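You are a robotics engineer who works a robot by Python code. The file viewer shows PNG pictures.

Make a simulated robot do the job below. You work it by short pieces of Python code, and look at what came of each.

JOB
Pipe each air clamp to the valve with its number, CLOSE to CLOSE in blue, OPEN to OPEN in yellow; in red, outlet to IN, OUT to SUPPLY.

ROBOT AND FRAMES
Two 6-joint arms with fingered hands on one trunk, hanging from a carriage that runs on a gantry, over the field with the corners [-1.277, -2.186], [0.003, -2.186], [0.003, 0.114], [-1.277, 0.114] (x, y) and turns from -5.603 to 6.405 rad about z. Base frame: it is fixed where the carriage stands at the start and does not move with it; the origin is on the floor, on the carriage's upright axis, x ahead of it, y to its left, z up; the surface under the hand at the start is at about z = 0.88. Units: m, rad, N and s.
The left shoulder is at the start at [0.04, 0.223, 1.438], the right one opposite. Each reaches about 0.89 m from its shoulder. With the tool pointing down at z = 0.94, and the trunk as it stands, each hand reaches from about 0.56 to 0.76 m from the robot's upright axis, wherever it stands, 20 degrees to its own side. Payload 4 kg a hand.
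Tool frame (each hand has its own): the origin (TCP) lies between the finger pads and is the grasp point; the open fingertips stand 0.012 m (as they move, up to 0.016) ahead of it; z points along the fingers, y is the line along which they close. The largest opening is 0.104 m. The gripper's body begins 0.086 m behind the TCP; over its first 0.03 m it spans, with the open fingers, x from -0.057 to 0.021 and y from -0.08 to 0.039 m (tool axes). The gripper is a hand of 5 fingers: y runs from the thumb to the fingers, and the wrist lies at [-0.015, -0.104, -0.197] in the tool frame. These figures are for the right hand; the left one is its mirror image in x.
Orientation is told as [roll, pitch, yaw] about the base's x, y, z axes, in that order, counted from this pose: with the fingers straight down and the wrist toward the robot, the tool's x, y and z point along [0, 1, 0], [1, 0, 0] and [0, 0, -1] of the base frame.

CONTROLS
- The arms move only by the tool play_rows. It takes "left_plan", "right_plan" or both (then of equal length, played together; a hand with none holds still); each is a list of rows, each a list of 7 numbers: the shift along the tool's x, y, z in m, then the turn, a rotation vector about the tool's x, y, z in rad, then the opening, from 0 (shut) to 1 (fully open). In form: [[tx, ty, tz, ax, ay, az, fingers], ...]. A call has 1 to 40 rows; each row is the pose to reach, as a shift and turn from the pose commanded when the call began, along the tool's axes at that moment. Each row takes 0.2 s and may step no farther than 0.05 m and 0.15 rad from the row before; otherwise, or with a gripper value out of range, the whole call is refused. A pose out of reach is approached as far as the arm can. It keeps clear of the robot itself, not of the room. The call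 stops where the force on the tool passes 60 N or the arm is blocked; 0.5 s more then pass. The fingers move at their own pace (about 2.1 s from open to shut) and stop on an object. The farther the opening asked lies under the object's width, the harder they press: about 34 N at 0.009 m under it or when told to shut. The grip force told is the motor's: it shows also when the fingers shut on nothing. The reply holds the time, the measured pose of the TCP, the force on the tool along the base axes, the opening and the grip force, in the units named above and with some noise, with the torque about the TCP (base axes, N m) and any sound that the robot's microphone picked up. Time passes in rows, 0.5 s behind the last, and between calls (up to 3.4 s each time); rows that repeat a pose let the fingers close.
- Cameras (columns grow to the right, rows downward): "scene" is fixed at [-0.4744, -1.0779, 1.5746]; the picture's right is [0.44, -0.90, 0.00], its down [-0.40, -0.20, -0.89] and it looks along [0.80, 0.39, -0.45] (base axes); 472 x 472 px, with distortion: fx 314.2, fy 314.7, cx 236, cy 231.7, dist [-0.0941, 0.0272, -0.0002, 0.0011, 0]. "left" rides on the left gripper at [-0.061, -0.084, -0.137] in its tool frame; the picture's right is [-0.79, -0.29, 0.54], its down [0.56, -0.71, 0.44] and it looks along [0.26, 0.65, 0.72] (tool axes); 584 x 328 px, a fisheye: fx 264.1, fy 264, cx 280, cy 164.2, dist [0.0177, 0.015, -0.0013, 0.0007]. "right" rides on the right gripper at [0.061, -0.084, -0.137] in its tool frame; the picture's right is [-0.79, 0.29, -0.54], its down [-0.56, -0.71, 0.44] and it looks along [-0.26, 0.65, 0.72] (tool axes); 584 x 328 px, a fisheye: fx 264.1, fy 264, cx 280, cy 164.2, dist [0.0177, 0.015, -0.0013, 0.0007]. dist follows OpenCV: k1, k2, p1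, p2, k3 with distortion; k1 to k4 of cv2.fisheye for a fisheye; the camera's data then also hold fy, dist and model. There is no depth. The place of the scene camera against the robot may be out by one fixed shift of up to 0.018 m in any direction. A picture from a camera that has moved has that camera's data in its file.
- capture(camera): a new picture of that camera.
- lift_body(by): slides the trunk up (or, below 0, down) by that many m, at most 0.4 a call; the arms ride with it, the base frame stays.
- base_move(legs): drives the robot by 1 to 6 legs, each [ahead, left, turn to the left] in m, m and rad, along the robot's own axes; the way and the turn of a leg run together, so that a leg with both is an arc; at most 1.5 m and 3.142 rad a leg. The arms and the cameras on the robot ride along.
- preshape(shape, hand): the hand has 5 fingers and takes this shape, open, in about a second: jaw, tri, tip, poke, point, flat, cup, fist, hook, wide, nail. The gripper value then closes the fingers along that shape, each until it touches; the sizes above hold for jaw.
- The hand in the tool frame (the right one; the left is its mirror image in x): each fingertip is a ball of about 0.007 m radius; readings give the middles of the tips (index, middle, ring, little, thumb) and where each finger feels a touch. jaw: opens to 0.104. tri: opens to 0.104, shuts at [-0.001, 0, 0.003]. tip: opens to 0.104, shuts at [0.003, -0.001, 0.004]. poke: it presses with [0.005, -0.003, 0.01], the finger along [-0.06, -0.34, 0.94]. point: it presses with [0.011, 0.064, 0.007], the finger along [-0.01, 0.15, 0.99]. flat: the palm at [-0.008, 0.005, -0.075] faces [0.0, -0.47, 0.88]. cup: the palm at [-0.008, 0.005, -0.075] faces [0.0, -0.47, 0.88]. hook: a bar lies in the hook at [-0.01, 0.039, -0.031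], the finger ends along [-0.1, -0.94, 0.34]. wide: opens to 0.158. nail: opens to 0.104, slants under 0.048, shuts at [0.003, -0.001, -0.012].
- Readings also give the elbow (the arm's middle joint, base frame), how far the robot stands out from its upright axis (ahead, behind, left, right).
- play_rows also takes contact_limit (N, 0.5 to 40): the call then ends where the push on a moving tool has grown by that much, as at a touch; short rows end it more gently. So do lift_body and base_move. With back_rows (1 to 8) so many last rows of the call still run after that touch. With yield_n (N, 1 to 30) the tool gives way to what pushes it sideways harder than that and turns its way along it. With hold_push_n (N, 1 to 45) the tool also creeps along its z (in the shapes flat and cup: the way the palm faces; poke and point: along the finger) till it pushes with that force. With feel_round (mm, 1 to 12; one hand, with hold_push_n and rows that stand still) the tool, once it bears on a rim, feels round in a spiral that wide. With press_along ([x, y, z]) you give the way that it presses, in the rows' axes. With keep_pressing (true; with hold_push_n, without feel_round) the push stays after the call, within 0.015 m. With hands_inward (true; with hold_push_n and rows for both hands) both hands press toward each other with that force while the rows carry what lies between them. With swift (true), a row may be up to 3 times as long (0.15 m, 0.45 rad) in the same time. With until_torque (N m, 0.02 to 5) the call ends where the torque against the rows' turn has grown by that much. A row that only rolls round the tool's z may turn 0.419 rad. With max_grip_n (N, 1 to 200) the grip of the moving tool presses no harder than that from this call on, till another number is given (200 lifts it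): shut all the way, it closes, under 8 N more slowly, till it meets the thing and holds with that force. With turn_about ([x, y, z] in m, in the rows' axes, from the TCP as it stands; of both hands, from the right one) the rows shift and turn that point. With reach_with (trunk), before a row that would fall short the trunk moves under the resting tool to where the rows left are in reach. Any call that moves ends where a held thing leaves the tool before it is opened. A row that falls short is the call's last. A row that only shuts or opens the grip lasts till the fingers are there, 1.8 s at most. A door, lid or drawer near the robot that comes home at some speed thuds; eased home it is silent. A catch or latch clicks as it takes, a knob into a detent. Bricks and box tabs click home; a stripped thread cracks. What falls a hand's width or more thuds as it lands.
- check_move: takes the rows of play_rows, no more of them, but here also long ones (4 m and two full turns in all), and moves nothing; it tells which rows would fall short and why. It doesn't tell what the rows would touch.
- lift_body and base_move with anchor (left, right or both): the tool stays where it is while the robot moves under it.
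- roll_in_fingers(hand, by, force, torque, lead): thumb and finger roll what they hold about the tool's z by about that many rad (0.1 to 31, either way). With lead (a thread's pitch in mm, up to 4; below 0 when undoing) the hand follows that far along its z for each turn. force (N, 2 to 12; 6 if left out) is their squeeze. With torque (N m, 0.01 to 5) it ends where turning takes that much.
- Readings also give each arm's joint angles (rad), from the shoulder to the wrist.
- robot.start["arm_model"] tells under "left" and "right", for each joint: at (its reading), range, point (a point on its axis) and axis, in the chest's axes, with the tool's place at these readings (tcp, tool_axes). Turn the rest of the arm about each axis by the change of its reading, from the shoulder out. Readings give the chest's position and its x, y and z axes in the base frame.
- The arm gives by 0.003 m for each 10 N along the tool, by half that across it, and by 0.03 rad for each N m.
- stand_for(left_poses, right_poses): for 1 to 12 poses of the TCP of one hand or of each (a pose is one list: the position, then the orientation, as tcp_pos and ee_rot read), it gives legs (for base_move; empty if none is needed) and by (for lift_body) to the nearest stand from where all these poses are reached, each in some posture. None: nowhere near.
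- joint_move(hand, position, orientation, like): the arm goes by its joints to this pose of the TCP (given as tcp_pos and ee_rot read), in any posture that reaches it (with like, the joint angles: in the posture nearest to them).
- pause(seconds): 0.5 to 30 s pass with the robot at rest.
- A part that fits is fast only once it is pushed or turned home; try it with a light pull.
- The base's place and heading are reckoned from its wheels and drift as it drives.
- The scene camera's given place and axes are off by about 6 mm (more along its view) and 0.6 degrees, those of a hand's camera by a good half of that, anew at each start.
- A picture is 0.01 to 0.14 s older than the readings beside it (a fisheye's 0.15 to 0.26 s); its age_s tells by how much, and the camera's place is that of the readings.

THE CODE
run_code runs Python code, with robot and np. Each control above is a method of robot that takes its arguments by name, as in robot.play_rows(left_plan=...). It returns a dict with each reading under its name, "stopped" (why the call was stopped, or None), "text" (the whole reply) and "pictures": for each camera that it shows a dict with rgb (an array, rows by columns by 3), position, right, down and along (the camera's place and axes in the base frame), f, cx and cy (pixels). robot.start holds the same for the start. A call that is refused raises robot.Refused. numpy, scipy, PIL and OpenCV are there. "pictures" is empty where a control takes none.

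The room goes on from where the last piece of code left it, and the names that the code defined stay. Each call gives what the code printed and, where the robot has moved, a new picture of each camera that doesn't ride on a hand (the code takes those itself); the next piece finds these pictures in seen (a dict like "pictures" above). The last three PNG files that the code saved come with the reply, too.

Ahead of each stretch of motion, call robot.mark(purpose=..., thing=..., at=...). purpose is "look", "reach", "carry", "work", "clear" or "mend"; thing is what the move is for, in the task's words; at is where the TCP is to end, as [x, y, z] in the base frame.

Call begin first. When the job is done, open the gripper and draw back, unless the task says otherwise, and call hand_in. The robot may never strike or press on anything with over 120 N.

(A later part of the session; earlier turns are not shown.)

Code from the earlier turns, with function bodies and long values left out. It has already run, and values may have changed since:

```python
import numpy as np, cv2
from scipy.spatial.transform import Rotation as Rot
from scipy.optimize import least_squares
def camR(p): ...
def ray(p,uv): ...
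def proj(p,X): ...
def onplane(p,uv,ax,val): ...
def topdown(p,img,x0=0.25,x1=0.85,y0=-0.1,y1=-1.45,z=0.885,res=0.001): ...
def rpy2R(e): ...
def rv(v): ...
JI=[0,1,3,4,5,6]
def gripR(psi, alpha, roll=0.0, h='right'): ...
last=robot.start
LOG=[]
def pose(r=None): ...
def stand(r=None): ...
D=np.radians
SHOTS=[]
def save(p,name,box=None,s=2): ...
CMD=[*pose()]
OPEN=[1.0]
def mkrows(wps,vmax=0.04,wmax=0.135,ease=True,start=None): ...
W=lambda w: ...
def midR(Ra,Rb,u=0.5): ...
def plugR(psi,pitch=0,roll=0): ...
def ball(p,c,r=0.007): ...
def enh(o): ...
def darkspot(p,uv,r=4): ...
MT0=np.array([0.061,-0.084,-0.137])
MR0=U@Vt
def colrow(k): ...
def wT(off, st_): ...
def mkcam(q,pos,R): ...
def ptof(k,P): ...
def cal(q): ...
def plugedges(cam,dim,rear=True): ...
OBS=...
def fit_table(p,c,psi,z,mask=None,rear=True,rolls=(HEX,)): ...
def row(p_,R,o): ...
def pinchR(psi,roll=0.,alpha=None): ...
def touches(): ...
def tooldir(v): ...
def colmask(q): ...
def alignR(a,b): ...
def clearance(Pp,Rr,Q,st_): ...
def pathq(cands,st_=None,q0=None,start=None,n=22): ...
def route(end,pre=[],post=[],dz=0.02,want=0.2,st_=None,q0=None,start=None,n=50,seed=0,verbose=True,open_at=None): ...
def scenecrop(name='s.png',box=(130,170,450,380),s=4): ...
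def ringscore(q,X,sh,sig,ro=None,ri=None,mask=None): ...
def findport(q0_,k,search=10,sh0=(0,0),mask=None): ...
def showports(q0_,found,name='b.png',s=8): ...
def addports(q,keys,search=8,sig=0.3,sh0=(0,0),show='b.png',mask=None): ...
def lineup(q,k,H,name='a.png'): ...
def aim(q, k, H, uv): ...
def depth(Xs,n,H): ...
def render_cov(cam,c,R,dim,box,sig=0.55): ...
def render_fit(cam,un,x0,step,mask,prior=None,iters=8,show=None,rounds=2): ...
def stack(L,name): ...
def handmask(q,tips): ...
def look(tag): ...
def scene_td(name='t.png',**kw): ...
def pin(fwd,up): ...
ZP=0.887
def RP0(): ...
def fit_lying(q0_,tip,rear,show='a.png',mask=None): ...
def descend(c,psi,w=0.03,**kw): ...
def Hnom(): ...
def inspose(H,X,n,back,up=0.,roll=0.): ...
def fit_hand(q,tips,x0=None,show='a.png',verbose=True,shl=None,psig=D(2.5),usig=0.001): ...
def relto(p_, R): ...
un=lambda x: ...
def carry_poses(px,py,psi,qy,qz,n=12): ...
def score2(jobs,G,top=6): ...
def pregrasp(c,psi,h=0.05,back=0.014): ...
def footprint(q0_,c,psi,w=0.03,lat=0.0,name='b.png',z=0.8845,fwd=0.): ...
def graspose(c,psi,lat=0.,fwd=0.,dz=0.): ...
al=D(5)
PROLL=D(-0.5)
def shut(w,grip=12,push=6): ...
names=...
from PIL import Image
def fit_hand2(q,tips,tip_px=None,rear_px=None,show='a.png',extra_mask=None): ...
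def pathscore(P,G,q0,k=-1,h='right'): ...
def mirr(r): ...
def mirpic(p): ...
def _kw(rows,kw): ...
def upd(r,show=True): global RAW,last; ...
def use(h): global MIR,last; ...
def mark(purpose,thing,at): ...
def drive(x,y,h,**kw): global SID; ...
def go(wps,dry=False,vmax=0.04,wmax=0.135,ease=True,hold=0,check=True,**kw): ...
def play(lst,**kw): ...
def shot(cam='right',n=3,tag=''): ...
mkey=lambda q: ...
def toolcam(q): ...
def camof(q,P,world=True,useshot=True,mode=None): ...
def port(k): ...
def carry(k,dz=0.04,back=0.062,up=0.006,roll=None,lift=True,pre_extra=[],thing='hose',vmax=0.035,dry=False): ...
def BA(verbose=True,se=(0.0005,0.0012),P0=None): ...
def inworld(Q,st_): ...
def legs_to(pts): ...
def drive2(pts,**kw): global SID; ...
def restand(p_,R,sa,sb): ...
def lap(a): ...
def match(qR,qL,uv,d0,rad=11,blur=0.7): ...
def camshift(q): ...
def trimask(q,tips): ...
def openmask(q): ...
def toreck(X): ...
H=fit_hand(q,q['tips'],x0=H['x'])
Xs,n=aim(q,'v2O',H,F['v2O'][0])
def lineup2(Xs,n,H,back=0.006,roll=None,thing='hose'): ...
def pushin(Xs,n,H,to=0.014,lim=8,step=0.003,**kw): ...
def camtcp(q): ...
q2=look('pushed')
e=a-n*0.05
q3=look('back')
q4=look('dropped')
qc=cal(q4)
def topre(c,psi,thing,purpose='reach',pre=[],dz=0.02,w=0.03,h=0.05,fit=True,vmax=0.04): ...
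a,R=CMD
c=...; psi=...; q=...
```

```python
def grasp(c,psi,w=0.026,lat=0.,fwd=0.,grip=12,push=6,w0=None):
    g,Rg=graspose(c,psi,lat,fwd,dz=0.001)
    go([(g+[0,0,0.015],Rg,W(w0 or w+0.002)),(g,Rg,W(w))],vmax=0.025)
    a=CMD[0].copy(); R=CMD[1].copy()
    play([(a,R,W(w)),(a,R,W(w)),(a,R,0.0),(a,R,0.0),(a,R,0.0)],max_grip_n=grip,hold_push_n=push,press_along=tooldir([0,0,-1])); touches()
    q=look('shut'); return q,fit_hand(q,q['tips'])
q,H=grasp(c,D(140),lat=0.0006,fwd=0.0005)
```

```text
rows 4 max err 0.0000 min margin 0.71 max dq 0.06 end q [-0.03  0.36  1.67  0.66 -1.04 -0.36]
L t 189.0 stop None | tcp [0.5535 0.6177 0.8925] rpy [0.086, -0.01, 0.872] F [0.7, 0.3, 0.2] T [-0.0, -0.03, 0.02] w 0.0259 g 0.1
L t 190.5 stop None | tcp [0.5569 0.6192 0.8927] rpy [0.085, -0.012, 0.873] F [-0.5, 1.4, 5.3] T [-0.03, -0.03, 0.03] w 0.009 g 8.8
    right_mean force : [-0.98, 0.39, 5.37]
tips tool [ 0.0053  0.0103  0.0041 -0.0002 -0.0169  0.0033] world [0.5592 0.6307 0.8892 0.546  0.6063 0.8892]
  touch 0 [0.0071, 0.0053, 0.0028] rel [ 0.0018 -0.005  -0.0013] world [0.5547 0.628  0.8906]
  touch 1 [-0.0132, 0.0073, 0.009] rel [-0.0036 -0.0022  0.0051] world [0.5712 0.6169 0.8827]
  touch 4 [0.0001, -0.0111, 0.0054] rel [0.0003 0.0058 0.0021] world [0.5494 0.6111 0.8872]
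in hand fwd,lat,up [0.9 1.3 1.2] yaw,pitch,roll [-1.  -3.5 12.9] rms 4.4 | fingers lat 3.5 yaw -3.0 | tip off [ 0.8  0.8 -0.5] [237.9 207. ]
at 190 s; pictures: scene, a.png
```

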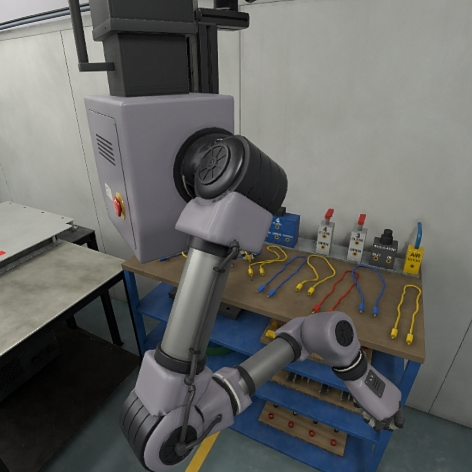

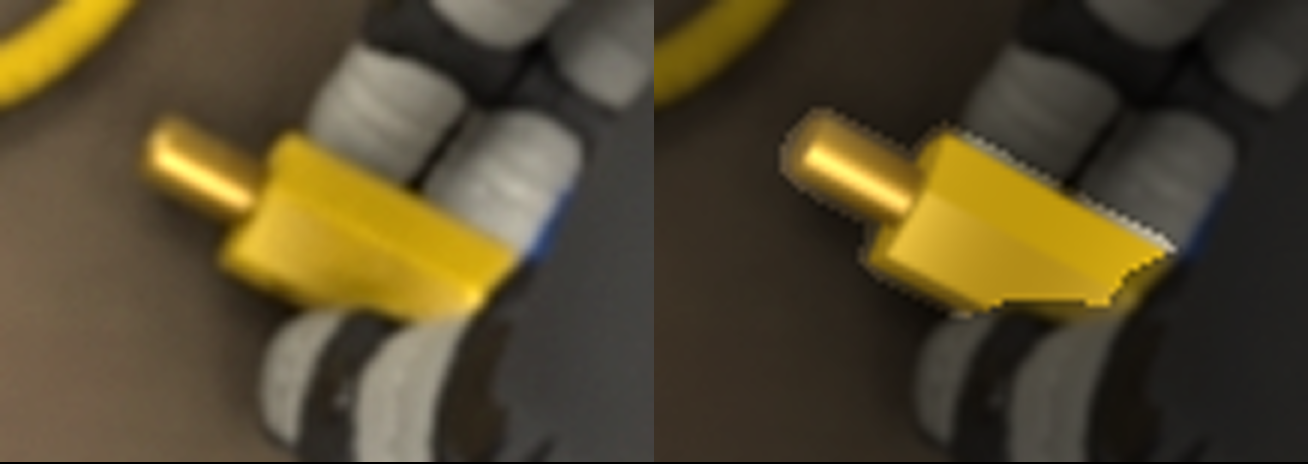

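```python
q=carry('v2O',dz=0.01,thing='yellow hose, second plug')
F=addports(q,['v1C','v1O','v2C','v2O','v3C','v3O','v4C','v4O'],search=3,sig=0.3,show=None)
PAR=BA(verbose=q['id'])
H=fit_hand(q,q['tips'])
Xs,n=aim(q,'v2O',H,F['v2O'][0]); print('aim',Xs,'map',port('v2O')[0])
```

```text
route [0. 0. 0. 0. 0. 0.] q min 0.25 len 0.12 rows 21 clear 0.031
rows 20 max err 0.0000 min margin 0.25 max dq 0.15 end q [ 0.38  0.13  1.27 -0.28 -1.76  2.03]
L t 195.3 stop None | tcp [0.6203 0.5782 0.9338] rpy [0.087, 0.243, -1.568] F [-0.4, 0.3, -0.7] T [-0.01, 0.0, 0.03] w 0.0082 g 11.9
    right_mean force : [0.07, -0.1, -0.33]
tips tool [ 0.0053  0.0103  0.0041 -0.0001 -0.0131  0.0027] world [0.626  0.5691 0.9278 0.6204 0.5916 0.9343]
  touch 0 [0.0062, 0.0073, 0.0031] rel [ 0.0009 -0.003  -0.001 ] world [0.6268 0.5717 0.9296]
  touch 1 [-0.0103, 0.0053, 0.0032] rel [ 0.0001 -0.0063 -0.0003] world [0.6103 0.574  0.9286]
  touch 4 [-0.0001, -0.008, 0.0043] rel [0.     0.0051 0.0016] world [0.6205 0.587  0.9316]
   v1C [204.   57.3] shift [ 0.7 -4.2] score 9.5
   v1O [193.6 101.9] shift [ 0.4 -3.4] score 6.9
   v2C [147.9 122.3] shift [ 0.3 -5.6] score 10.8
   v2O [152.8 157.1] shift [ 0.1 -3.9] score 6.3
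   v3C [ 85.6 212.2] shift [-0.6 -6.4] score 10.3
   v3O [110.2 223.6] shift [-0.6 -4.1] score 8.0
   v4C [ 33.6 311.2] shift [-2.2 -5.1] score 7.4
   v4O [ 72.2 293.7] shift [-1.2 -4.1] score 7.2
64 right v2O rms 0.14 e [-0.7  1.2 -0.6  0.3  0.3  1. ] []
cost 48.1
m [-4.9 -0.3  3.9  6.1 -1.6  3.2] +- [0.6 0.7 1.1 1.3 1.3 2.6]
mL [ 4.8  2.4 -0.8 -3.8  1.3 -1.3] +- [0.7 0.7 1.1 1.4 1.5 3.2]
x [713.3  -2. ] +- [1.7 4. ]
z [925.  974.9] +- [1.1 1.1]
s3 [ 0.6 -3.7  6.7] +- [1.6 3.3 5.5]
in hand fwd,lat,up [ 0.2 -0.1  0.6] yaw,pitch,roll [ 1.7 -3.1 65.2] rms 2.8 | fingers lat 1.1 yaw 4.8 | tip off [ 0.1  0.7 -0.9] [238.4 207.2]
aim [0.7138 0.5807 0.9255] map [0.7131 0.582  0.925 ]
at 196 s; pictures: scene, r2.png, a.png
```

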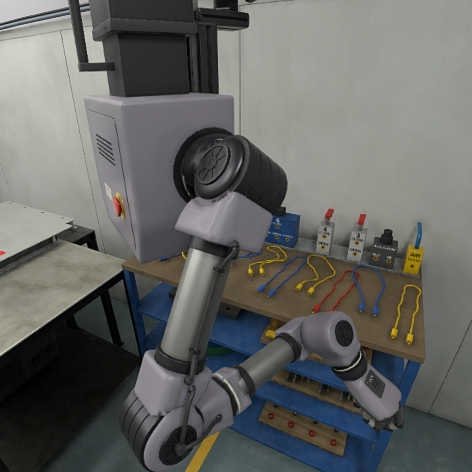

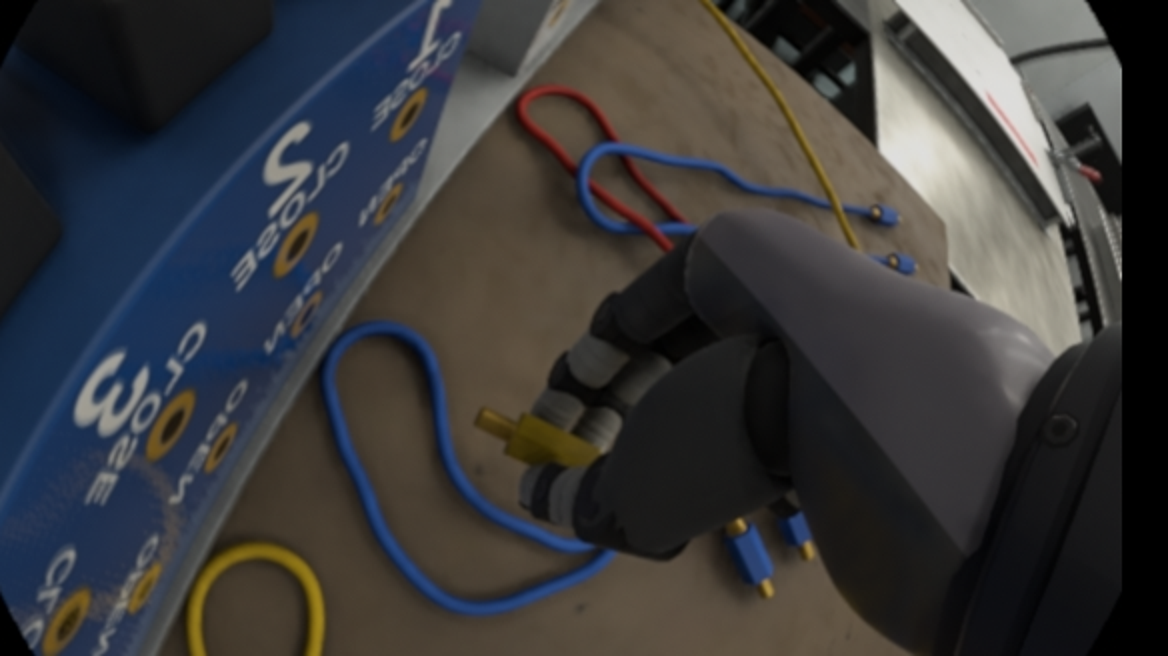

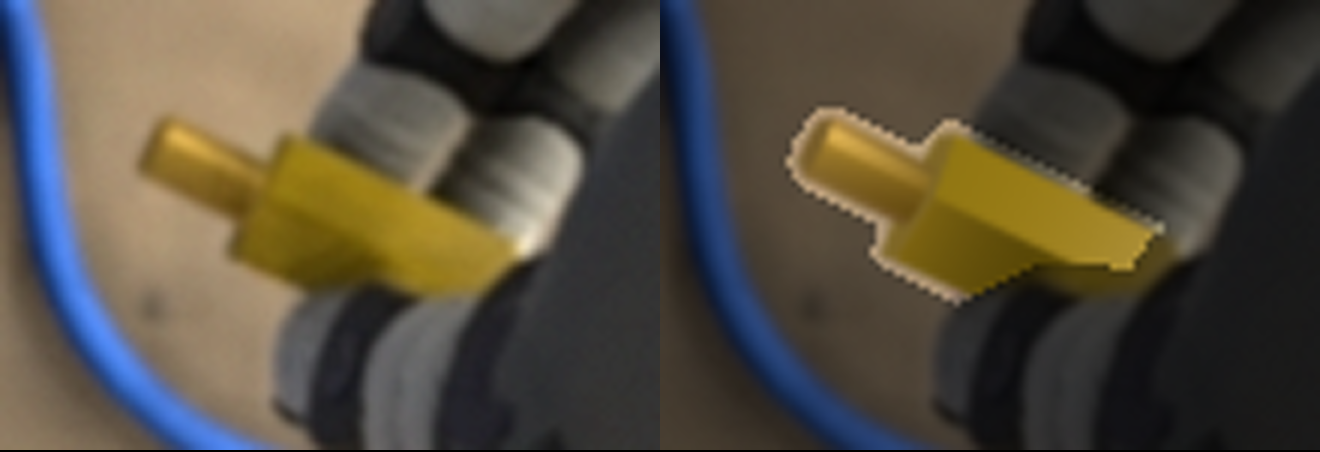

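```python
def pnp(q,P=None):
    P=P or PAR; os_=[o for o in OBS if o[0] is q]; X=np.array([ptof(o[1],P) for o in os_])*[1,q.get('mir',1),1]; uv=np.array([o[2] for o in os_],float); sg=np.array([o[3] for o in os_])[:,None]
    c0=camof(q,P,useshot=False); l={k:v for k,v in c0.items() if k in('f','fy','cx','cy','dist','model')}
    s=least_squares(lambda x:((proj(mkcam(l,c0['position']+x[:3],rv(x[3:])@camR(c0)),X)-uv)/sg).ravel(),np.zeros(6),x_scale=0.001)
    cam=mkcam(l,c0['position']+s.x[:3],rv(s.x[3:])@camR(c0)); C=np.linalg.inv(s.jac.T@s.jac); return cam,s.x,np.sqrt(np.diag(C)),len(os_)
for z in {id(o[0]):o[0] for o in OBS}.values():
    if z['cam']=='scene': continue
    cam,x,sd,N=pnp(z)
    if N<4: continue
    a,R=z['tcp']; gd=z['position']-(a+R@MT0); gr=Rot.from_matrix(camR(z)@(R@MR0).T).as_rotvec()
    print(z['id'],z.get('mir',1),N,'pnp-tcp',np.round(x*1000,1),'sd',np.round(sd*1000,1),'| given-tcp',np.round(gd*1000,1),np.round(gr*1000,1))
print(CMD[0],pose()[0])
```

```text
0 1 14 pnp-tcp [ 0.1 -0.1  0.1  0.5  2.1 -0.2] sd [0.5 1.1 1.1 3.2 2.6 1.6] | given-tcp [-1.   0.2 -1.9] [ 0.9 -0.6  0.2]
2 1 8 pnp-tcp [-0.  -0.1 -0.1  0.8 -0.6  0.5] sd [1.6 1.9 1.  8.  7.1 1.9] | given-tcp [-2.5 -0.3 -0.5] [ 0.5 -0.7  0.7]
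3 1 9 pnp-tcp [  6.    7.2  -2.7 -13.1  37.1  -4.3] sd [ 2.6  1.4  1.7  6.2 14.3  3. ] | given-tcp [-3.1 -1.5 -0.8] [-1.1 -1.5 -0.4]
4 1 8 pnp-tcp [-0.7 -0.5 -0.3  4.3 -1.5  0.9] sd [ 1.7  1.   0.9  6.1 11.7  3.1] | given-tcp [ 0.3 -2.9 -0.9] [3.1 0.9 0.4]
21 1 4 pnp-tcp [ 0.1  1.3 -0.3 -0.2 -0.  -0.1] sd [0.9 0.4 0.8 3.  4.8 2.4] | given-tcp [-0.8 -1.3 -2.1] [-1.6 -3.  -1.1]
Traceback (most recent call last):
  File "code121", line 8, in <module>
    cam,x,sd,N=pnp(z)
               ~~~^^^
  File "code121", line 5, in pnp
    cam=mkcam(l,c0['position']+s.x[:3],rv(s.x[3:])@camR(c0)); C=np.linalg.inv(s.jac.T@s.jac); return cam,s.x,np.sqrt(np.diag(C)),len(os_)
                                                                ~~~~~~~~~~~~~^^^^^^^^^^^^^^^
numpy.linalg.LinAlgError: Singular matrix
at 196 s; pictures: none, as the robot has not moved
```

```python
for z in {id(o[0]):o[0] for o in OBS}.values():
    if z['cam']=='scene' or sum(o[0] is z for o in OBS)<4 or z['id']<20: continue
    cam,x,sd,N=pnp(z)
    a,R=z['tcp']; gd=z['position']-(a+R@MT0); gr=Rot.from_matrix(camR(z)@(R@MR0).T).as_rotvec()
    print(z['id'],z.get('mir',1),N,'pnp-tcp',np.round(x*1000,1),'sd',np.round(sd*1000,1),'| given-tcp',np.round(gd*1000,1),np.round(gr*1000,1))
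print(CMD[0],pose()[0])
for L in LOG:
    if L['time'] in (176.3,195.3): print(L['right_joint angles'],L['right_tcp_pos'],L['right_ee_rot'],L['chest position'],L['robot x, y, heading'],L['right_elbow'],inworld(np.array(L['right_joint angles'])[JI],stand(L))[0])
```

```text
21 1 4 pnp-tcp [ 0.1  1.3 -0.3 -0.2 -0.  -0.1] sd [0.9 0.4 0.8 3.  4.8 2.4] | given-tcp [-0.8 -1.3 -2.1] [-1.6 -3.  -1.1]
48 1 6 pnp-tcp [ 0.3 -0.1 -0.2 -0.2  2.1  2.4] sd [0.4 0.4 0.3 2.7 3.  2. ] | given-tcp [ 0.8 -0.2 -0.9] [-4.1 -0.9  3.6]
50 1 10 pnp-tcp [ 0.   0.1  1.8  1.2  2.5 -0.6] sd [ 2.6  1.   4.4  1.9 12.1  3.1] | given-tcp [-0.8  0.5 -1.4] [ 0.6 -3.8  4.1]
53 -1 10 pnp-tcp [ 0.8 -0.5  0.7 -0.5  1.4  0.4] sd [3.6 1.9 2.8 3.9 9.6 3.2] | given-tcp [-0.5  0.4  2.2] [ 1.9 -0.3 -0.5]
54 -1 8 pnp-tcp [-1.  -0.8 -2.6  2.1 -6.4  0.5] sd [ 3.6  4.9 11.5  3.1 26.3 10.2] | given-tcp [ 0.1 -0.4  1.3] [-0.9 -1.2 -0.4]
57 -1 8 pnp-tcp [ 0.6 -0.8  0.3  2.7  1.1 -1.2] sd [0.3 0.4 0.2 2.1 2.5 1.2] | given-tcp [ 2.2 -0.6  2.5] [-0.6 -0.9 -1.5]
64 -1 8 pnp-tcp [-0.8  1.4 -0.6 -0.5 -0.4  1.4] sd [0.3 0.4 0.2 2.1 2.5 1.2] | given-tcp [ 1.8  1.3 -0.1] [-1.5 -1.5 -1.3]
[0.6217 0.581  0.9355] [0.6203 0.5782 0.9338]
[0.375, 0.133, 0.0, 1.262, -0.271, -1.754, 2.037] [0.6188, 0.5813, 0.9322] [0.085, 0.244, -1.564] [-0.0164, 0.6821, 1.4382] [-0.0135, 0.6807, 0.521] [0.2844, 0.5465, 1.1287] [[0.6217 0.5781 0.9325]]
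[0.374, 0.134, 0.0, 1.265, -0.272, -1.754, 2.039] [0.6203, 0.5782, 0.9338] [0.087, 0.243, -1.568] [-0.0154, 0.6823, 1.4377] [-0.0135, 0.6807, 0.521] [0.2871, 0.5432, 1.1317] [[0.6221 0.5774 0.9327]]
at 196 s; pictures: none, as the robot has not moved
```

```python
def fkpose(L=None,st_=None):
    L=L or last; a,b,_=inworld(np.array(L['right_joint angles'])[JI],stand(L) if st_ is None else st_); return a[0],b[0]
def port_in_tool(q,k):
    cam,x,sd,N=pnp(q); X=ptof(k,PAR)*[1,q.get('mir',1),1]; n=np.array([1,-PAR['x'][1]*q.get('mir',1),0]); n/=np.linalg.norm(n)
    uv=[o[2] for o in OBS if o[0] is q and o[1]==k]
    if uv: r=ray(cam,uv[0]); X=cam['position']+r*((X-cam['position'])@r)
    tc=toolcam(q); Rr=camR(tc)@camR(cam).T; return tc['position']+Rr@(X-cam['position']),Rr@n,Rr@[0,0,1.]
LT={L['time']:L for L in LOG}
q57=SHOTS[57]; H57=fit_hand(q57,q57['tips'],x0=[-0.0006,0.0009,0.0004,D(1.1),D(-2.2),D(18)],show=None)
Xt,nt,zt=port_in_tool(q57,'v2O'); st_=stand(LT[176.3]); a0,R0=fkpose(LT[176.3],st_); Xw=a0+R0@Xt
for t in (176.3,177.6,180.1,181.5):
    a,R=fkpose(LT[t],st_); print(t,'tip-port by joints',np.round((a+R@H57['tip']-Xw)*1000,1),'reading-fk',np.round((np.array(LT[t]['right_tcp_pos'])-a)*1000,1),np.round(Rot.from_matrix(rpy2R(LT[t]['right_ee_rot'])@R.T).as_rotvec()*1000,1),LT[t]['chest position'])
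print()
q32=SHOTS[32]; print(q32['tag'],[o[1] for o in OBS if o[0] is q32])
for t in (93.5,94.9,96.6,98.7,100.5,101.6,102.8,103.7):
    a,R=fkpose(LT[t],stand(LT[93.5])); print(t,np.round(a*1000,1),'reading-fk',np.round((np.array(LT[t]['right_tcp_pos'])-a)*1000,1),LT[t]['chest position'])
```

```text
in hand fwd,lat,up [-0.9  0.9  0.1] yaw,pitch,roll [ 1.1 -2.  18.3] rms 3.3 | fingers lat 1.1 yaw -0.7 | tip off [-0.9  1.4 -0.8] [239.4 208.8]
176.3 tip-port by joints [-65.6   2.3   2.4] reading-fk [-2.9  3.2 -0.3] [  257.5   126.  -1564.9] [-0.0164, 0.6821, 1.4382]
177.6 tip-port by joints [-7.1  0.  -0.9] reading-fk [-1.   2.4 -0.7] [  309.5   122.8 -1559.2] [-0.0165, 0.682, 1.4381]
180.1 tip-port by joints [2.9 0.6 0.4] reading-fk [-3.   3.6 -0.3] [  293.9   119.1 -1559.8] [-0.017, 0.682, 1.4381]
181.5 tip-port by joints [5.  0.7 0.2] reading-fk [-5.4  3.3 -1.2] [  293.1   115.9 -1559.1] [-0.0172, 0.6812, 1.4381]

c2O 42 ['c2C', 'c2O']
93.5 [ 641.3 -243.5  936. ] reading-fk [-0.2 -2.4 -0.9] [-0.0151, -0.1986, 1.4392]
94.9 [ 678.  -243.8  929.3] reading-fk [-0.5 -2.6 -1.1] [-0.0151, -0.1986, 1.4392]
96.6 [ 686.8 -244.5  930.4] reading-fk [-0.5 -1.8 -0.1] [-0.015, -0.1986, 1.4392]
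98.7 [ 695.  -243.   930.3] reading-fk [-1.5 -3.9 -2.2] [-0.0166, -0.1975, 1.4384]
100.5 [ 701.6 -244.4  930.7] reading-fk [-3.1 -3.4 -1.3] [-0.018, -0.1985, 1.4376]
101.6 [ 699.2 -244.4  930.8] reading-fk [-1.8 -4.8 -1.9] [-0.0159, -0.198, 1.4371]
102.8 [ 696.  -244.5  929.6] reading-fk [ 1.2 -3.3  0.2] [-0.0156, -0.1977, 1.4379]
103.7 [ 695.7 -244.2  930.7] reading-fk [ 0.7 -3.2 -0.5] [-0.0151, -0.1977, 1.4379]
at 196 s; pictures: none, as the robot has not moved
```

```python
R0=np.array([[0,1,0],[1,0,0],[0,0,-1.]]).T
import types
used=set()
for k_,f_ in list(globals().items()):
    if isinstance(f_,types.FunctionType) and f_.__globals__ is globals():
        def names(co):
            s=set(co.co_names)
            for c_ in co.co_consts:
                if isinstance(c_,types.CodeType): s|=names(c_)
            return s
        used|={x for x in names(f_.__code__) if x in globals() and not callable(globals()[x]) and not isinstance(globals()[x],types.ModuleType)}
print(sorted(used)); print(pose(),fkpose())
```

```text
['AM', 'BETA', 'CMD', 'COLS', 'DIM', 'EXTRA', 'HB', 'HEX', 'HR', 'HS', 'IROLL', 'JI', 'LIM', 'LOG', 'MIR', 'MR0', 'MT0', 'Mv', 'NS', 'OBS', 'OPEN', 'PAR', 'PIN', 'PROLL', 'QI', 'QP', 'R0', 'RAW', 'RI', 'RO', 'SHOTS', 'SID', 'SS', 'Sx', 'T', 'TIPL', 'TIPOBS', 'TIPS_SIG', 'UP0', 'X', 'ZP', 'ZT', 'al', 'c_', 'items', 'last', 'p0', 'qf', 'r_', 'robot', 'x', 'ys']
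(array([0.6203, 0.5782, 0.9338]), array([[ 0.9963,  0.0027,  0.0862],
       [-0.0181, -0.9706,  0.2399],
       [ 0.0843, -0.2406, -0.9669]])) (array([0.6221, 0.5774, 0.9327]), array([[ 0.996 ,  0.0007,  0.089 ],
       [-0.0208, -0.9703,  0.241 ],
       [ 0.0866, -0.2419, -0.9664]]))
at 196 s; pictures: none, as the robot has not moved
```

```python
INS={}
def setaim(q,k,H_):
    Xt,nt,zt=port_in_tool(q,k); a,R=fkpose(); INS.update(k=k,H=H_,X=a+R@Xt,n=R@nt,st=stand(),z=R@zt,ray=R@(H_['tip']-toolcam(q)['position'])/np.linalg.norm(H_['tip']-toolcam(q)['position'])); INS['l']=np.cross(INS['z'],INS['n'])
    return dep()
def dep(show=True):
    a,R=fkpose(st_=INS['st']); v=a+R@INS['H']['tip']-INS['X']; o=np.array([v@INS['n'],v@INS['l'],v@INS['z']])*1000
    if show: print('   tip - port (in, left, up) mm',np.round(o,1))
    return o
def cmdfor(d_in,off=(0,0),align=True):
    # commanded pose that puts the tip d_in inside the port (off: left, up), by the joint readings
    a,R=fkpose(st_=INS['st']); Hh=INS['H']; Rd=alignR(R@Hh['d'],INS['n'])@R if align else R
    pd=INS['X']+d_in*INS['n']+off[0]*INS['l']+off[1]*INS['z']-Rd@Hh['tip']; return CMD[0]+CMD[1]@(R.T@(pd-a)),CMD[1]@(R.T@Rd)
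def lineup3(off=(0,0),back=0.005,thing='hose'):
    pc,Rc=cmdfor(-back,off); nn=INS['n']; mark('work',thing,pc+nn*(back+0.009))
    go([(pc-nn*0.014,Rc,0.0),(pc,Rc,0.0)],vmax=0.025,hold=1,check=False); return dep()
def push3(off=(0,0),to=0.011,lim=4,step=0.002,gain=0.7,**kw):
    o=dep(False)/1000; nn=INS['n']; p1=CMD[0]+gain*((off[0]-o[1])*INS['l']+(off[1]-o[2])*INS['z']); N=int(np.ceil((to-o[0])/step)); R=CMD[1].copy()
    r=play([(p1+nn*(to-o[0])*i/N,R,0.0) for i in range(1,N+1)],contact_limit=lim,**kw); return dep()
PAR=BA(verbose=q['id'],se=(0.001,0.002))
H=fit_hand(q,q['tips'],x0=H['x'],show=None)
setaim(q,'v2O',H); print(INS['ray'])
lineup3(thing='yellow hose into valve 2 OPEN')
push3(); touches()
```

```text
64 right v2O rms 0.13 e [-0.8  1.4 -0.8  0.   0.3  1.1] []
cost 36.1
m [-4.6 -0.6  3.1  5.4 -1.8  4.3] +- [0.8 0.9 1.4 1.7 1.6 3.2]
mL [ 5.   2.1 -1.8 -3.4  1.8 -1.7] +- [0.9 1.  1.5 1.8 1.8 3.8]
x [713.1  -0.6] +- [2.3 4.5]
z [925.7 975.7] +- [1.4 1.4]
s3 [ 0.2 -3.1  5.5] +- [2.1 4.  6.5]
in hand fwd,lat,up [ 0.2 -0.2  0.7] yaw,pitch,roll [ 1.8 -3.2 65.1] rms 2.8 | fingers lat 1.1 yaw 4.8 | tip off [ 0.2  0.6 -0.8] [238.4 207.2]
   tip - port (in, left, up) mm [-64.4  -0.4   2.3]
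[-0.1393 -0.249  -0.9584]
L t 197.4 stop None | tcp [0.6776 0.5818 0.9294] rpy [0.13, 0.242, -1.597] F [0.2, -0.1, -1.7] T [-0.01, 0.03, 0.07] w 0.0083 g 11.8
   tip - port (in, left, up) mm [-5.6  0.2 -0.7]
L t 199.5 stop stopped in row 8 (left hand): the force on the tool changed by as much as was asked; the commanded pose now lies on the row's line, as far along as the tool got | tcp [0.6885 0.5794 0.9296] rpy [0.13, 0.242, -1.597] F [-2.1, -1.2, -0.2] T [-0.0, -0.01, 0.02] w 0.0078 g 11.8
    stopped in row 8 (left hand) : the force on the tool changed by as much as was asked; the commanded pose now lies on the row's line, as far along as the tool got
   tip - port (in, left, up) mm [ 4.4 -1.7 -0.6]
tips tool [ 0.0053  0.0103  0.0041 -0.0001 -0.0131  0.0027] world [0.694  0.5701 0.9239 0.6891 0.5928 0.9301]
  touch 0 [0.0073, 0.0075, 0.004] rel [ 0.002  -0.0028 -0.0001] world [0.6961 0.5726 0.9249]
  touch 1 [-0.0098, 0.0057, 0.0042] rel [ 0.0006 -0.0059  0.0007] world [0.6792 0.5754 0.923 ]
  touch 4 [-0.0004, -0.0081, 0.0035] rel [-0.0003  0.005   0.0008] world [0.6888 0.5881 0.9281]
at 200 s; pictures: scene
```

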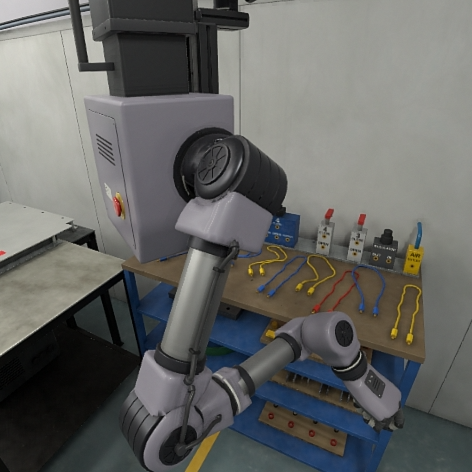

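```python
push3(to=0.018,lim=10,gain=0.0); touches()
```

```text
L t 201.9 stop stopped in row 7 (left hand): the force on the tool changed by as much as was asked; the commanded pose now lies on the row's line, as far along as the tool got | tcp [0.6942 0.5817 0.9254] rpy [0.121, 0.245, -1.597] F [-5.3, -0.8, -0.3] T [0.01, -0.04, 0.02] w 0.0079 g 12.0
    stopped in row 7 (left hand) : the force on the tool changed by as much as was asked; the commanded pose now lies on the row's line, as far along as the tool got
   tip - port (in, left, up) mm [10.6 -2.  -3.1]
tips tool [ 0.0062  0.012   0.0042 -0.0011 -0.0117  0.0023] world [0.7006 0.5707 0.9192 0.6937 0.5937 0.9259]
  touch 0 [0.0067, 0.0069, 0.0044] rel [ 0.0005 -0.0051  0.0002] world [0.7012 0.5757 0.9203]
  touch 1 [-0.0102, 0.0053, 0.0035] rel [ 0.0002 -0.0063  0.    ] world [0.6844 0.578  0.9195]
  touch 4 [-0.0015, -0.0084, 0.0029] rel [-0.0004  0.0033  0.0006] world [0.6933 0.5906 0.9245]
at 202 s; pictures: scene
```

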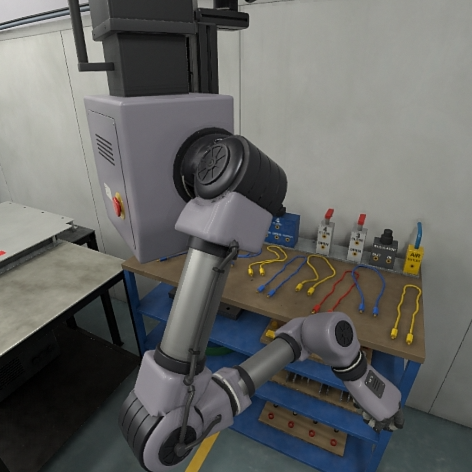

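```python
q5=look('pushed'); save(q5,'r2.png')
Image.fromarray(np.clip(np.hstack([cv2.resize(z['rgb'][170:270,245:345],None,fx=6,fy=6,interpolation=cv2.INTER_CUBIC) for z in (q,q5)])*2.2,0,255).astype(np.uint8)).save('b.png')
for L in LOG[-4:]: print(L['time'],L['right_joint angles'],L['chest position'],L['right_tcp_pos'],np.round(fkpose(L,INS['st'])[0],4))
```

```text
195.3 [0.374, 0.134, 0.0, 1.265, -0.272, -1.754, 2.039] [-0.0154, 0.6823, 1.4377] [0.6203, 0.5782, 0.9338] [0.6221 0.5774 0.9327]
197.4 [0.553, 0.157, 0.0, 0.955, -0.276, -1.6, 2.093] [-0.0153, 0.6823, 1.4378] [0.6776, 0.5818, 0.9294] [0.6807 0.5792 0.9287]
199.5 [0.59, 0.164, 0.0, 0.89, -0.276, -1.571, 2.093] [-0.0154, 0.6823, 1.4378] [0.6885, 0.5794, 0.9296] [0.6907 0.5774 0.9288]
201.9 [0.623, 0.168, 0.0, 0.827, -0.272, -1.545, 2.089] [-0.0159, 0.6823, 1.4378] [0.6942, 0.5817, 0.9254] [0.6969 0.577  0.9266]
at 202 s; pictures: r2.png, b.png
```

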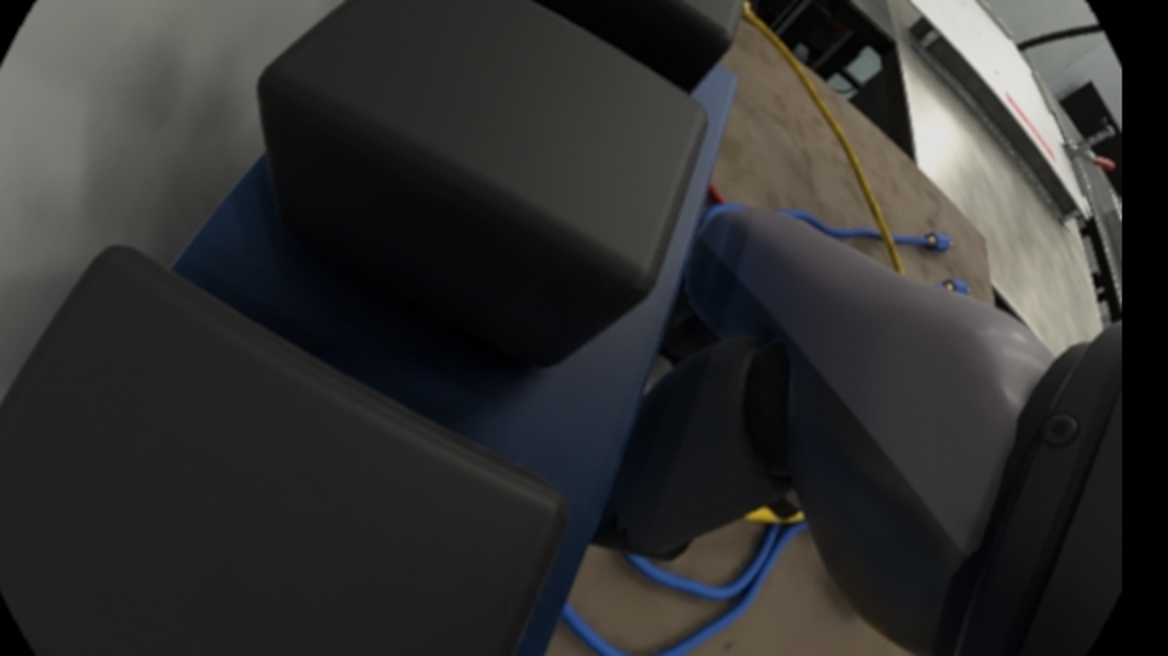

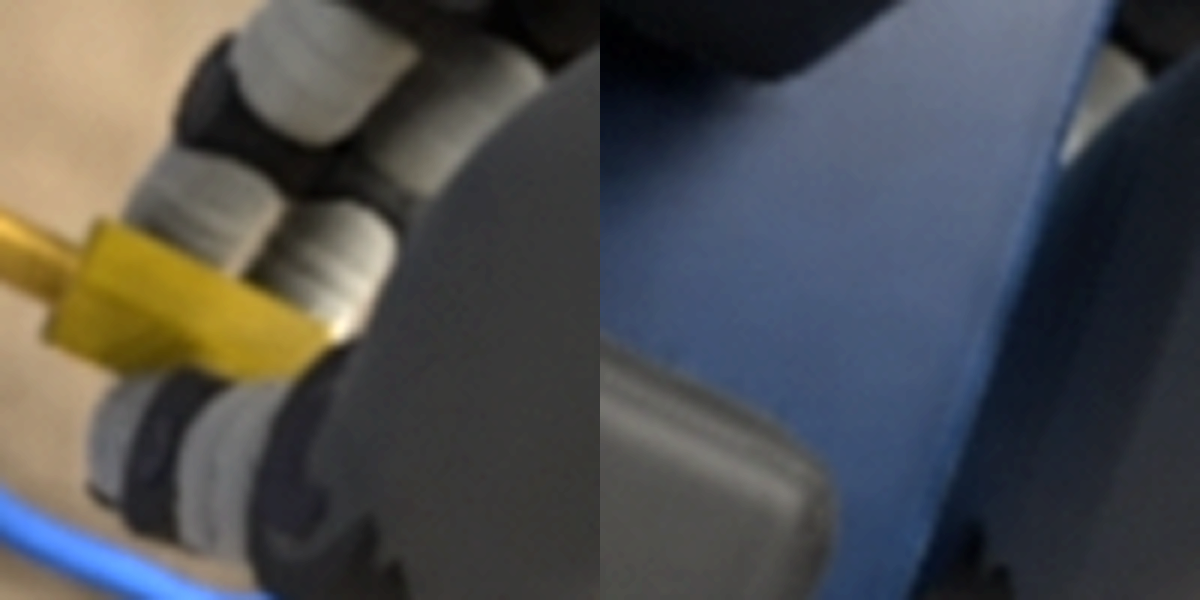

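```python
a,R=CMD
play([(a,R,0.0)]*7,hold_push_n=15,press_along=tooldir(INS['n'])); dep(); touches()
```

```text
L t 203.4 stop None | tcp [0.6991 0.5812 0.9268] rpy [0.128, 0.243, -1.597] F [-10.2, -0.6, 0.6] T [-0.02, -0.02, 0.04] w 0.0079 g 11.8
    right_mean force : [-10.42, -0.69, -0.2]
    heard : snap
   tip - port (in, left, up) mm [15.3 -1.6 -2.2]
tips tool [ 0.0067  0.0109  0.0036 -0.0011 -0.0117  0.0023] world [0.7059 0.5711 0.9215 0.6986 0.5932 0.9273]
  touch 0 [0.007, 0.0069, 0.0034] rel [ 0.0003 -0.004  -0.0002] world [0.7063 0.5749 0.9227]
  touch 1 [-0.0102, 0.0062, 0.0039] rel [ 0.0002 -0.0054  0.0004] world [0.6894 0.5767 0.9203]
  touch 4 [-0.0006, -0.0086, 0.0034] rel [0.0005 0.0031 0.0011] world [0.6992 0.5904 0.9255]
at 204 s; pictures: scene
```

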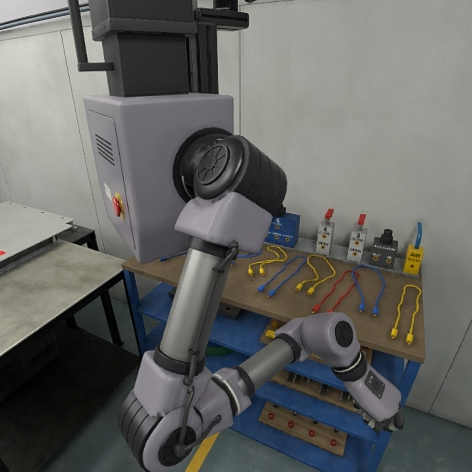

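```python
def pull(f=5):
    a,R=CMD; play([(a,R,0.0)]*6,hold_push_n=f,press_along=tooldir(-INS['n'])); return dep()
pull()
```

```text
L t 205.1 stop None | tcp [0.695  0.5816 0.9297] rpy [0.139, 0.245, -1.593] F [6.5, -0.3, -6.3] T [-0.03, -0.05, 0.08] w 0.0076 g 11.7
    right_mean force : [2.38, -0.48, -4.73]
   tip - port (in, left, up) mm [ 9.8 -0.2 -0.9]
at 205 s; pictures: scene
```

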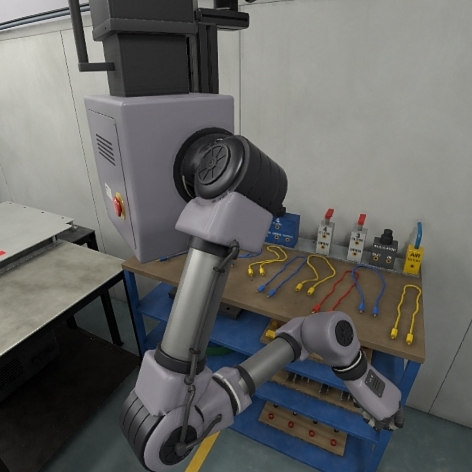

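```python
def release(thing,end=None,pre_only=False):
    a,R=CMD[0].copy(),CMD[1].copy(); nn=INS['n']
    pre=[(a+nn*0.001,R,W(0.026)),(a-nn*0.006+[0,0,0.022],R,W(0.03))]
    if pre_only: return pre
    e=end or (a-nn*0.07+[0,0,0.06],R,W(0.03)); mark('clear',thing,e[0])
    rows=[row(a+nn*0.001,R,W(0.026))]*2; 
    r1,poses=mkrows([pre[1],e],vmax=0.035); r1=[r[:6]+[W(0.03)] for r in r1]
    upd(robot.play_rows(**_kw(rows+r1+[r1[-1]],{}))); CMD[:]=poses[-1]; OPEN[0]=W(0.03)
    q=look('released'); save(q,'r2.png'); return q
q6=release('yellow hose',end=(np.array([0.58,0.56,1.0]),gripR(D(30),al,D(5)),W(0.03)))
Image.fromarray(topdown(cal(q6),q6['rgb'],z=0.885,x0=0.28,x1=0.74,y0=0.8,y1=0.15,res=0.0005)).save('t.png')
```

```text
L t 207.9 stop None | tcp [0.5783 0.5589 1.0012] rpy [0.086, 0.085, -1.047] F [0.2, -0.1, -0.6] T [-0.03, 0.01, -0.01] w 0.0319 g 0.0
at 208 s; pictures: scene, r2.png, t.png
```

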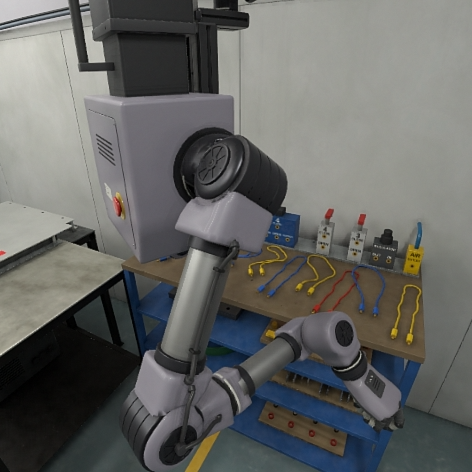

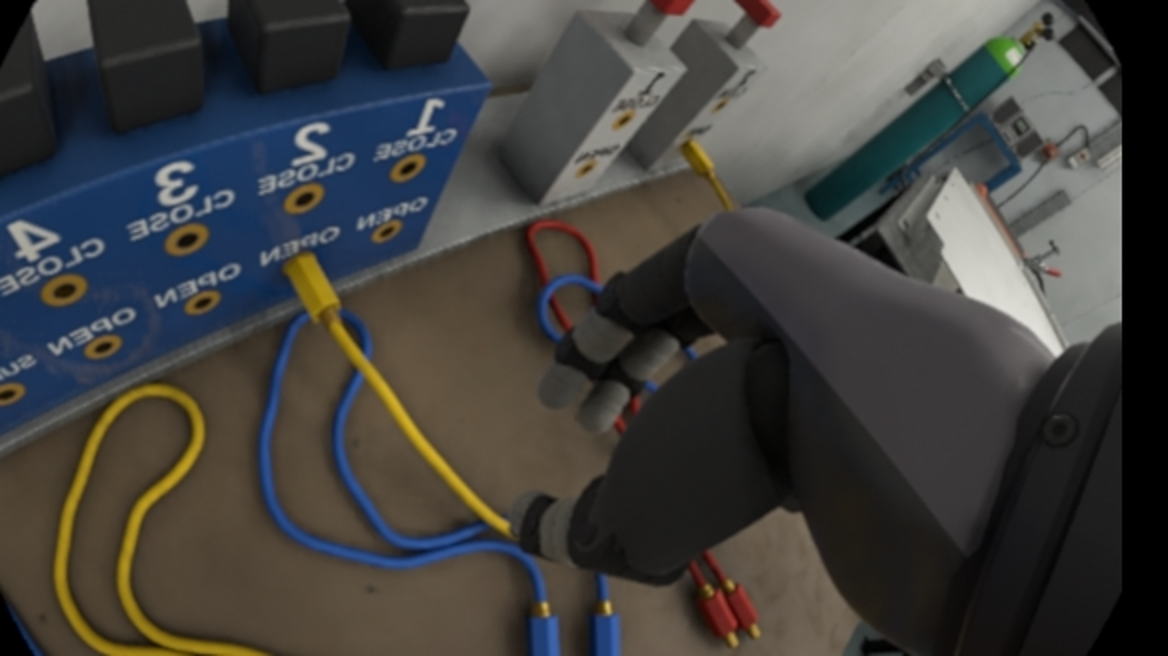

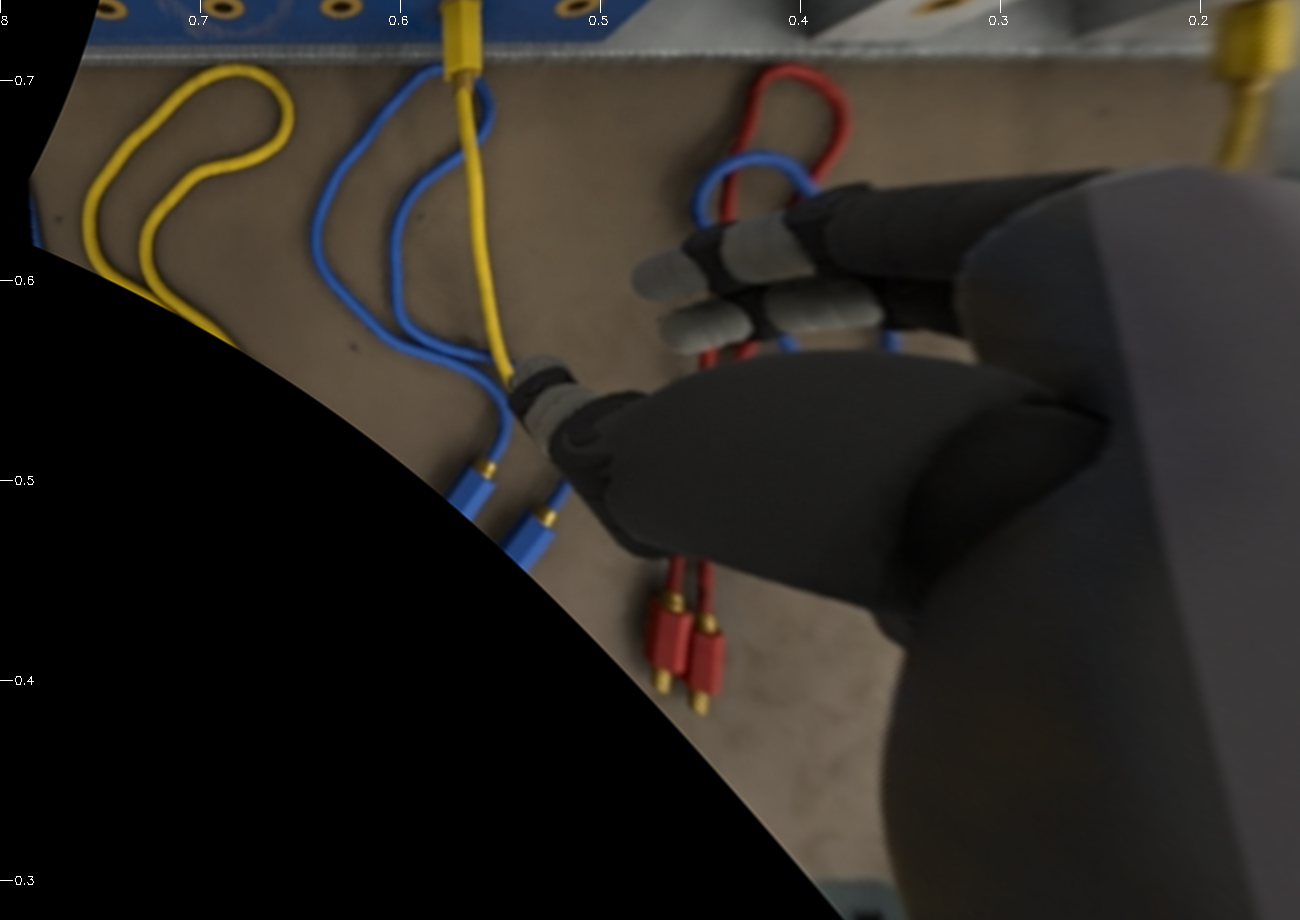

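```python
c,psi=fit_lying(q6,(367,322),(352,294),mask=openmask(q6),show=None)
q,c,psi=topre(c,psi,'first red hose',dz=0.0)
Image.fromarray(topdown(cal(q),q['rgb'],z=0.885,x0=0.28,x1=0.74,y0=0.8,y1=0.15,res=0.0005)).save('a.png')
```

```text
lying [0.4245 0.4681] dz -0.0 psi,pitch,roll [170.9   0.3  34.5] rms 7.9
route [-0.   -0.01  0.05  0.01  0.    0.01] q min 0.16 len 0.18 rows 20 clear 0.106
rows 20 max err 0.0000 min margin 0.26 max dq 0.27 end q [-0.69  1.25  1.97  1.65 -0.57 -0.89]
L t 212.3 stop None | tcp [0.4367 0.4666 0.9424] rpy [0.093, -0.009, 1.411] F [-0.1, 0.3, -0.6] T [-0.0, 0.01, 0.04] w 0.0319 g 0.1
    right_mean force : [-0.5, -0.06, -0.26]
lying [0.4218 0.471 ] dz -0.1 psi,pitch,roll [172.6   0.4  30.4] rms 3.4
at 212 s; pictures: scene, r2.png, b.png, a.png
```

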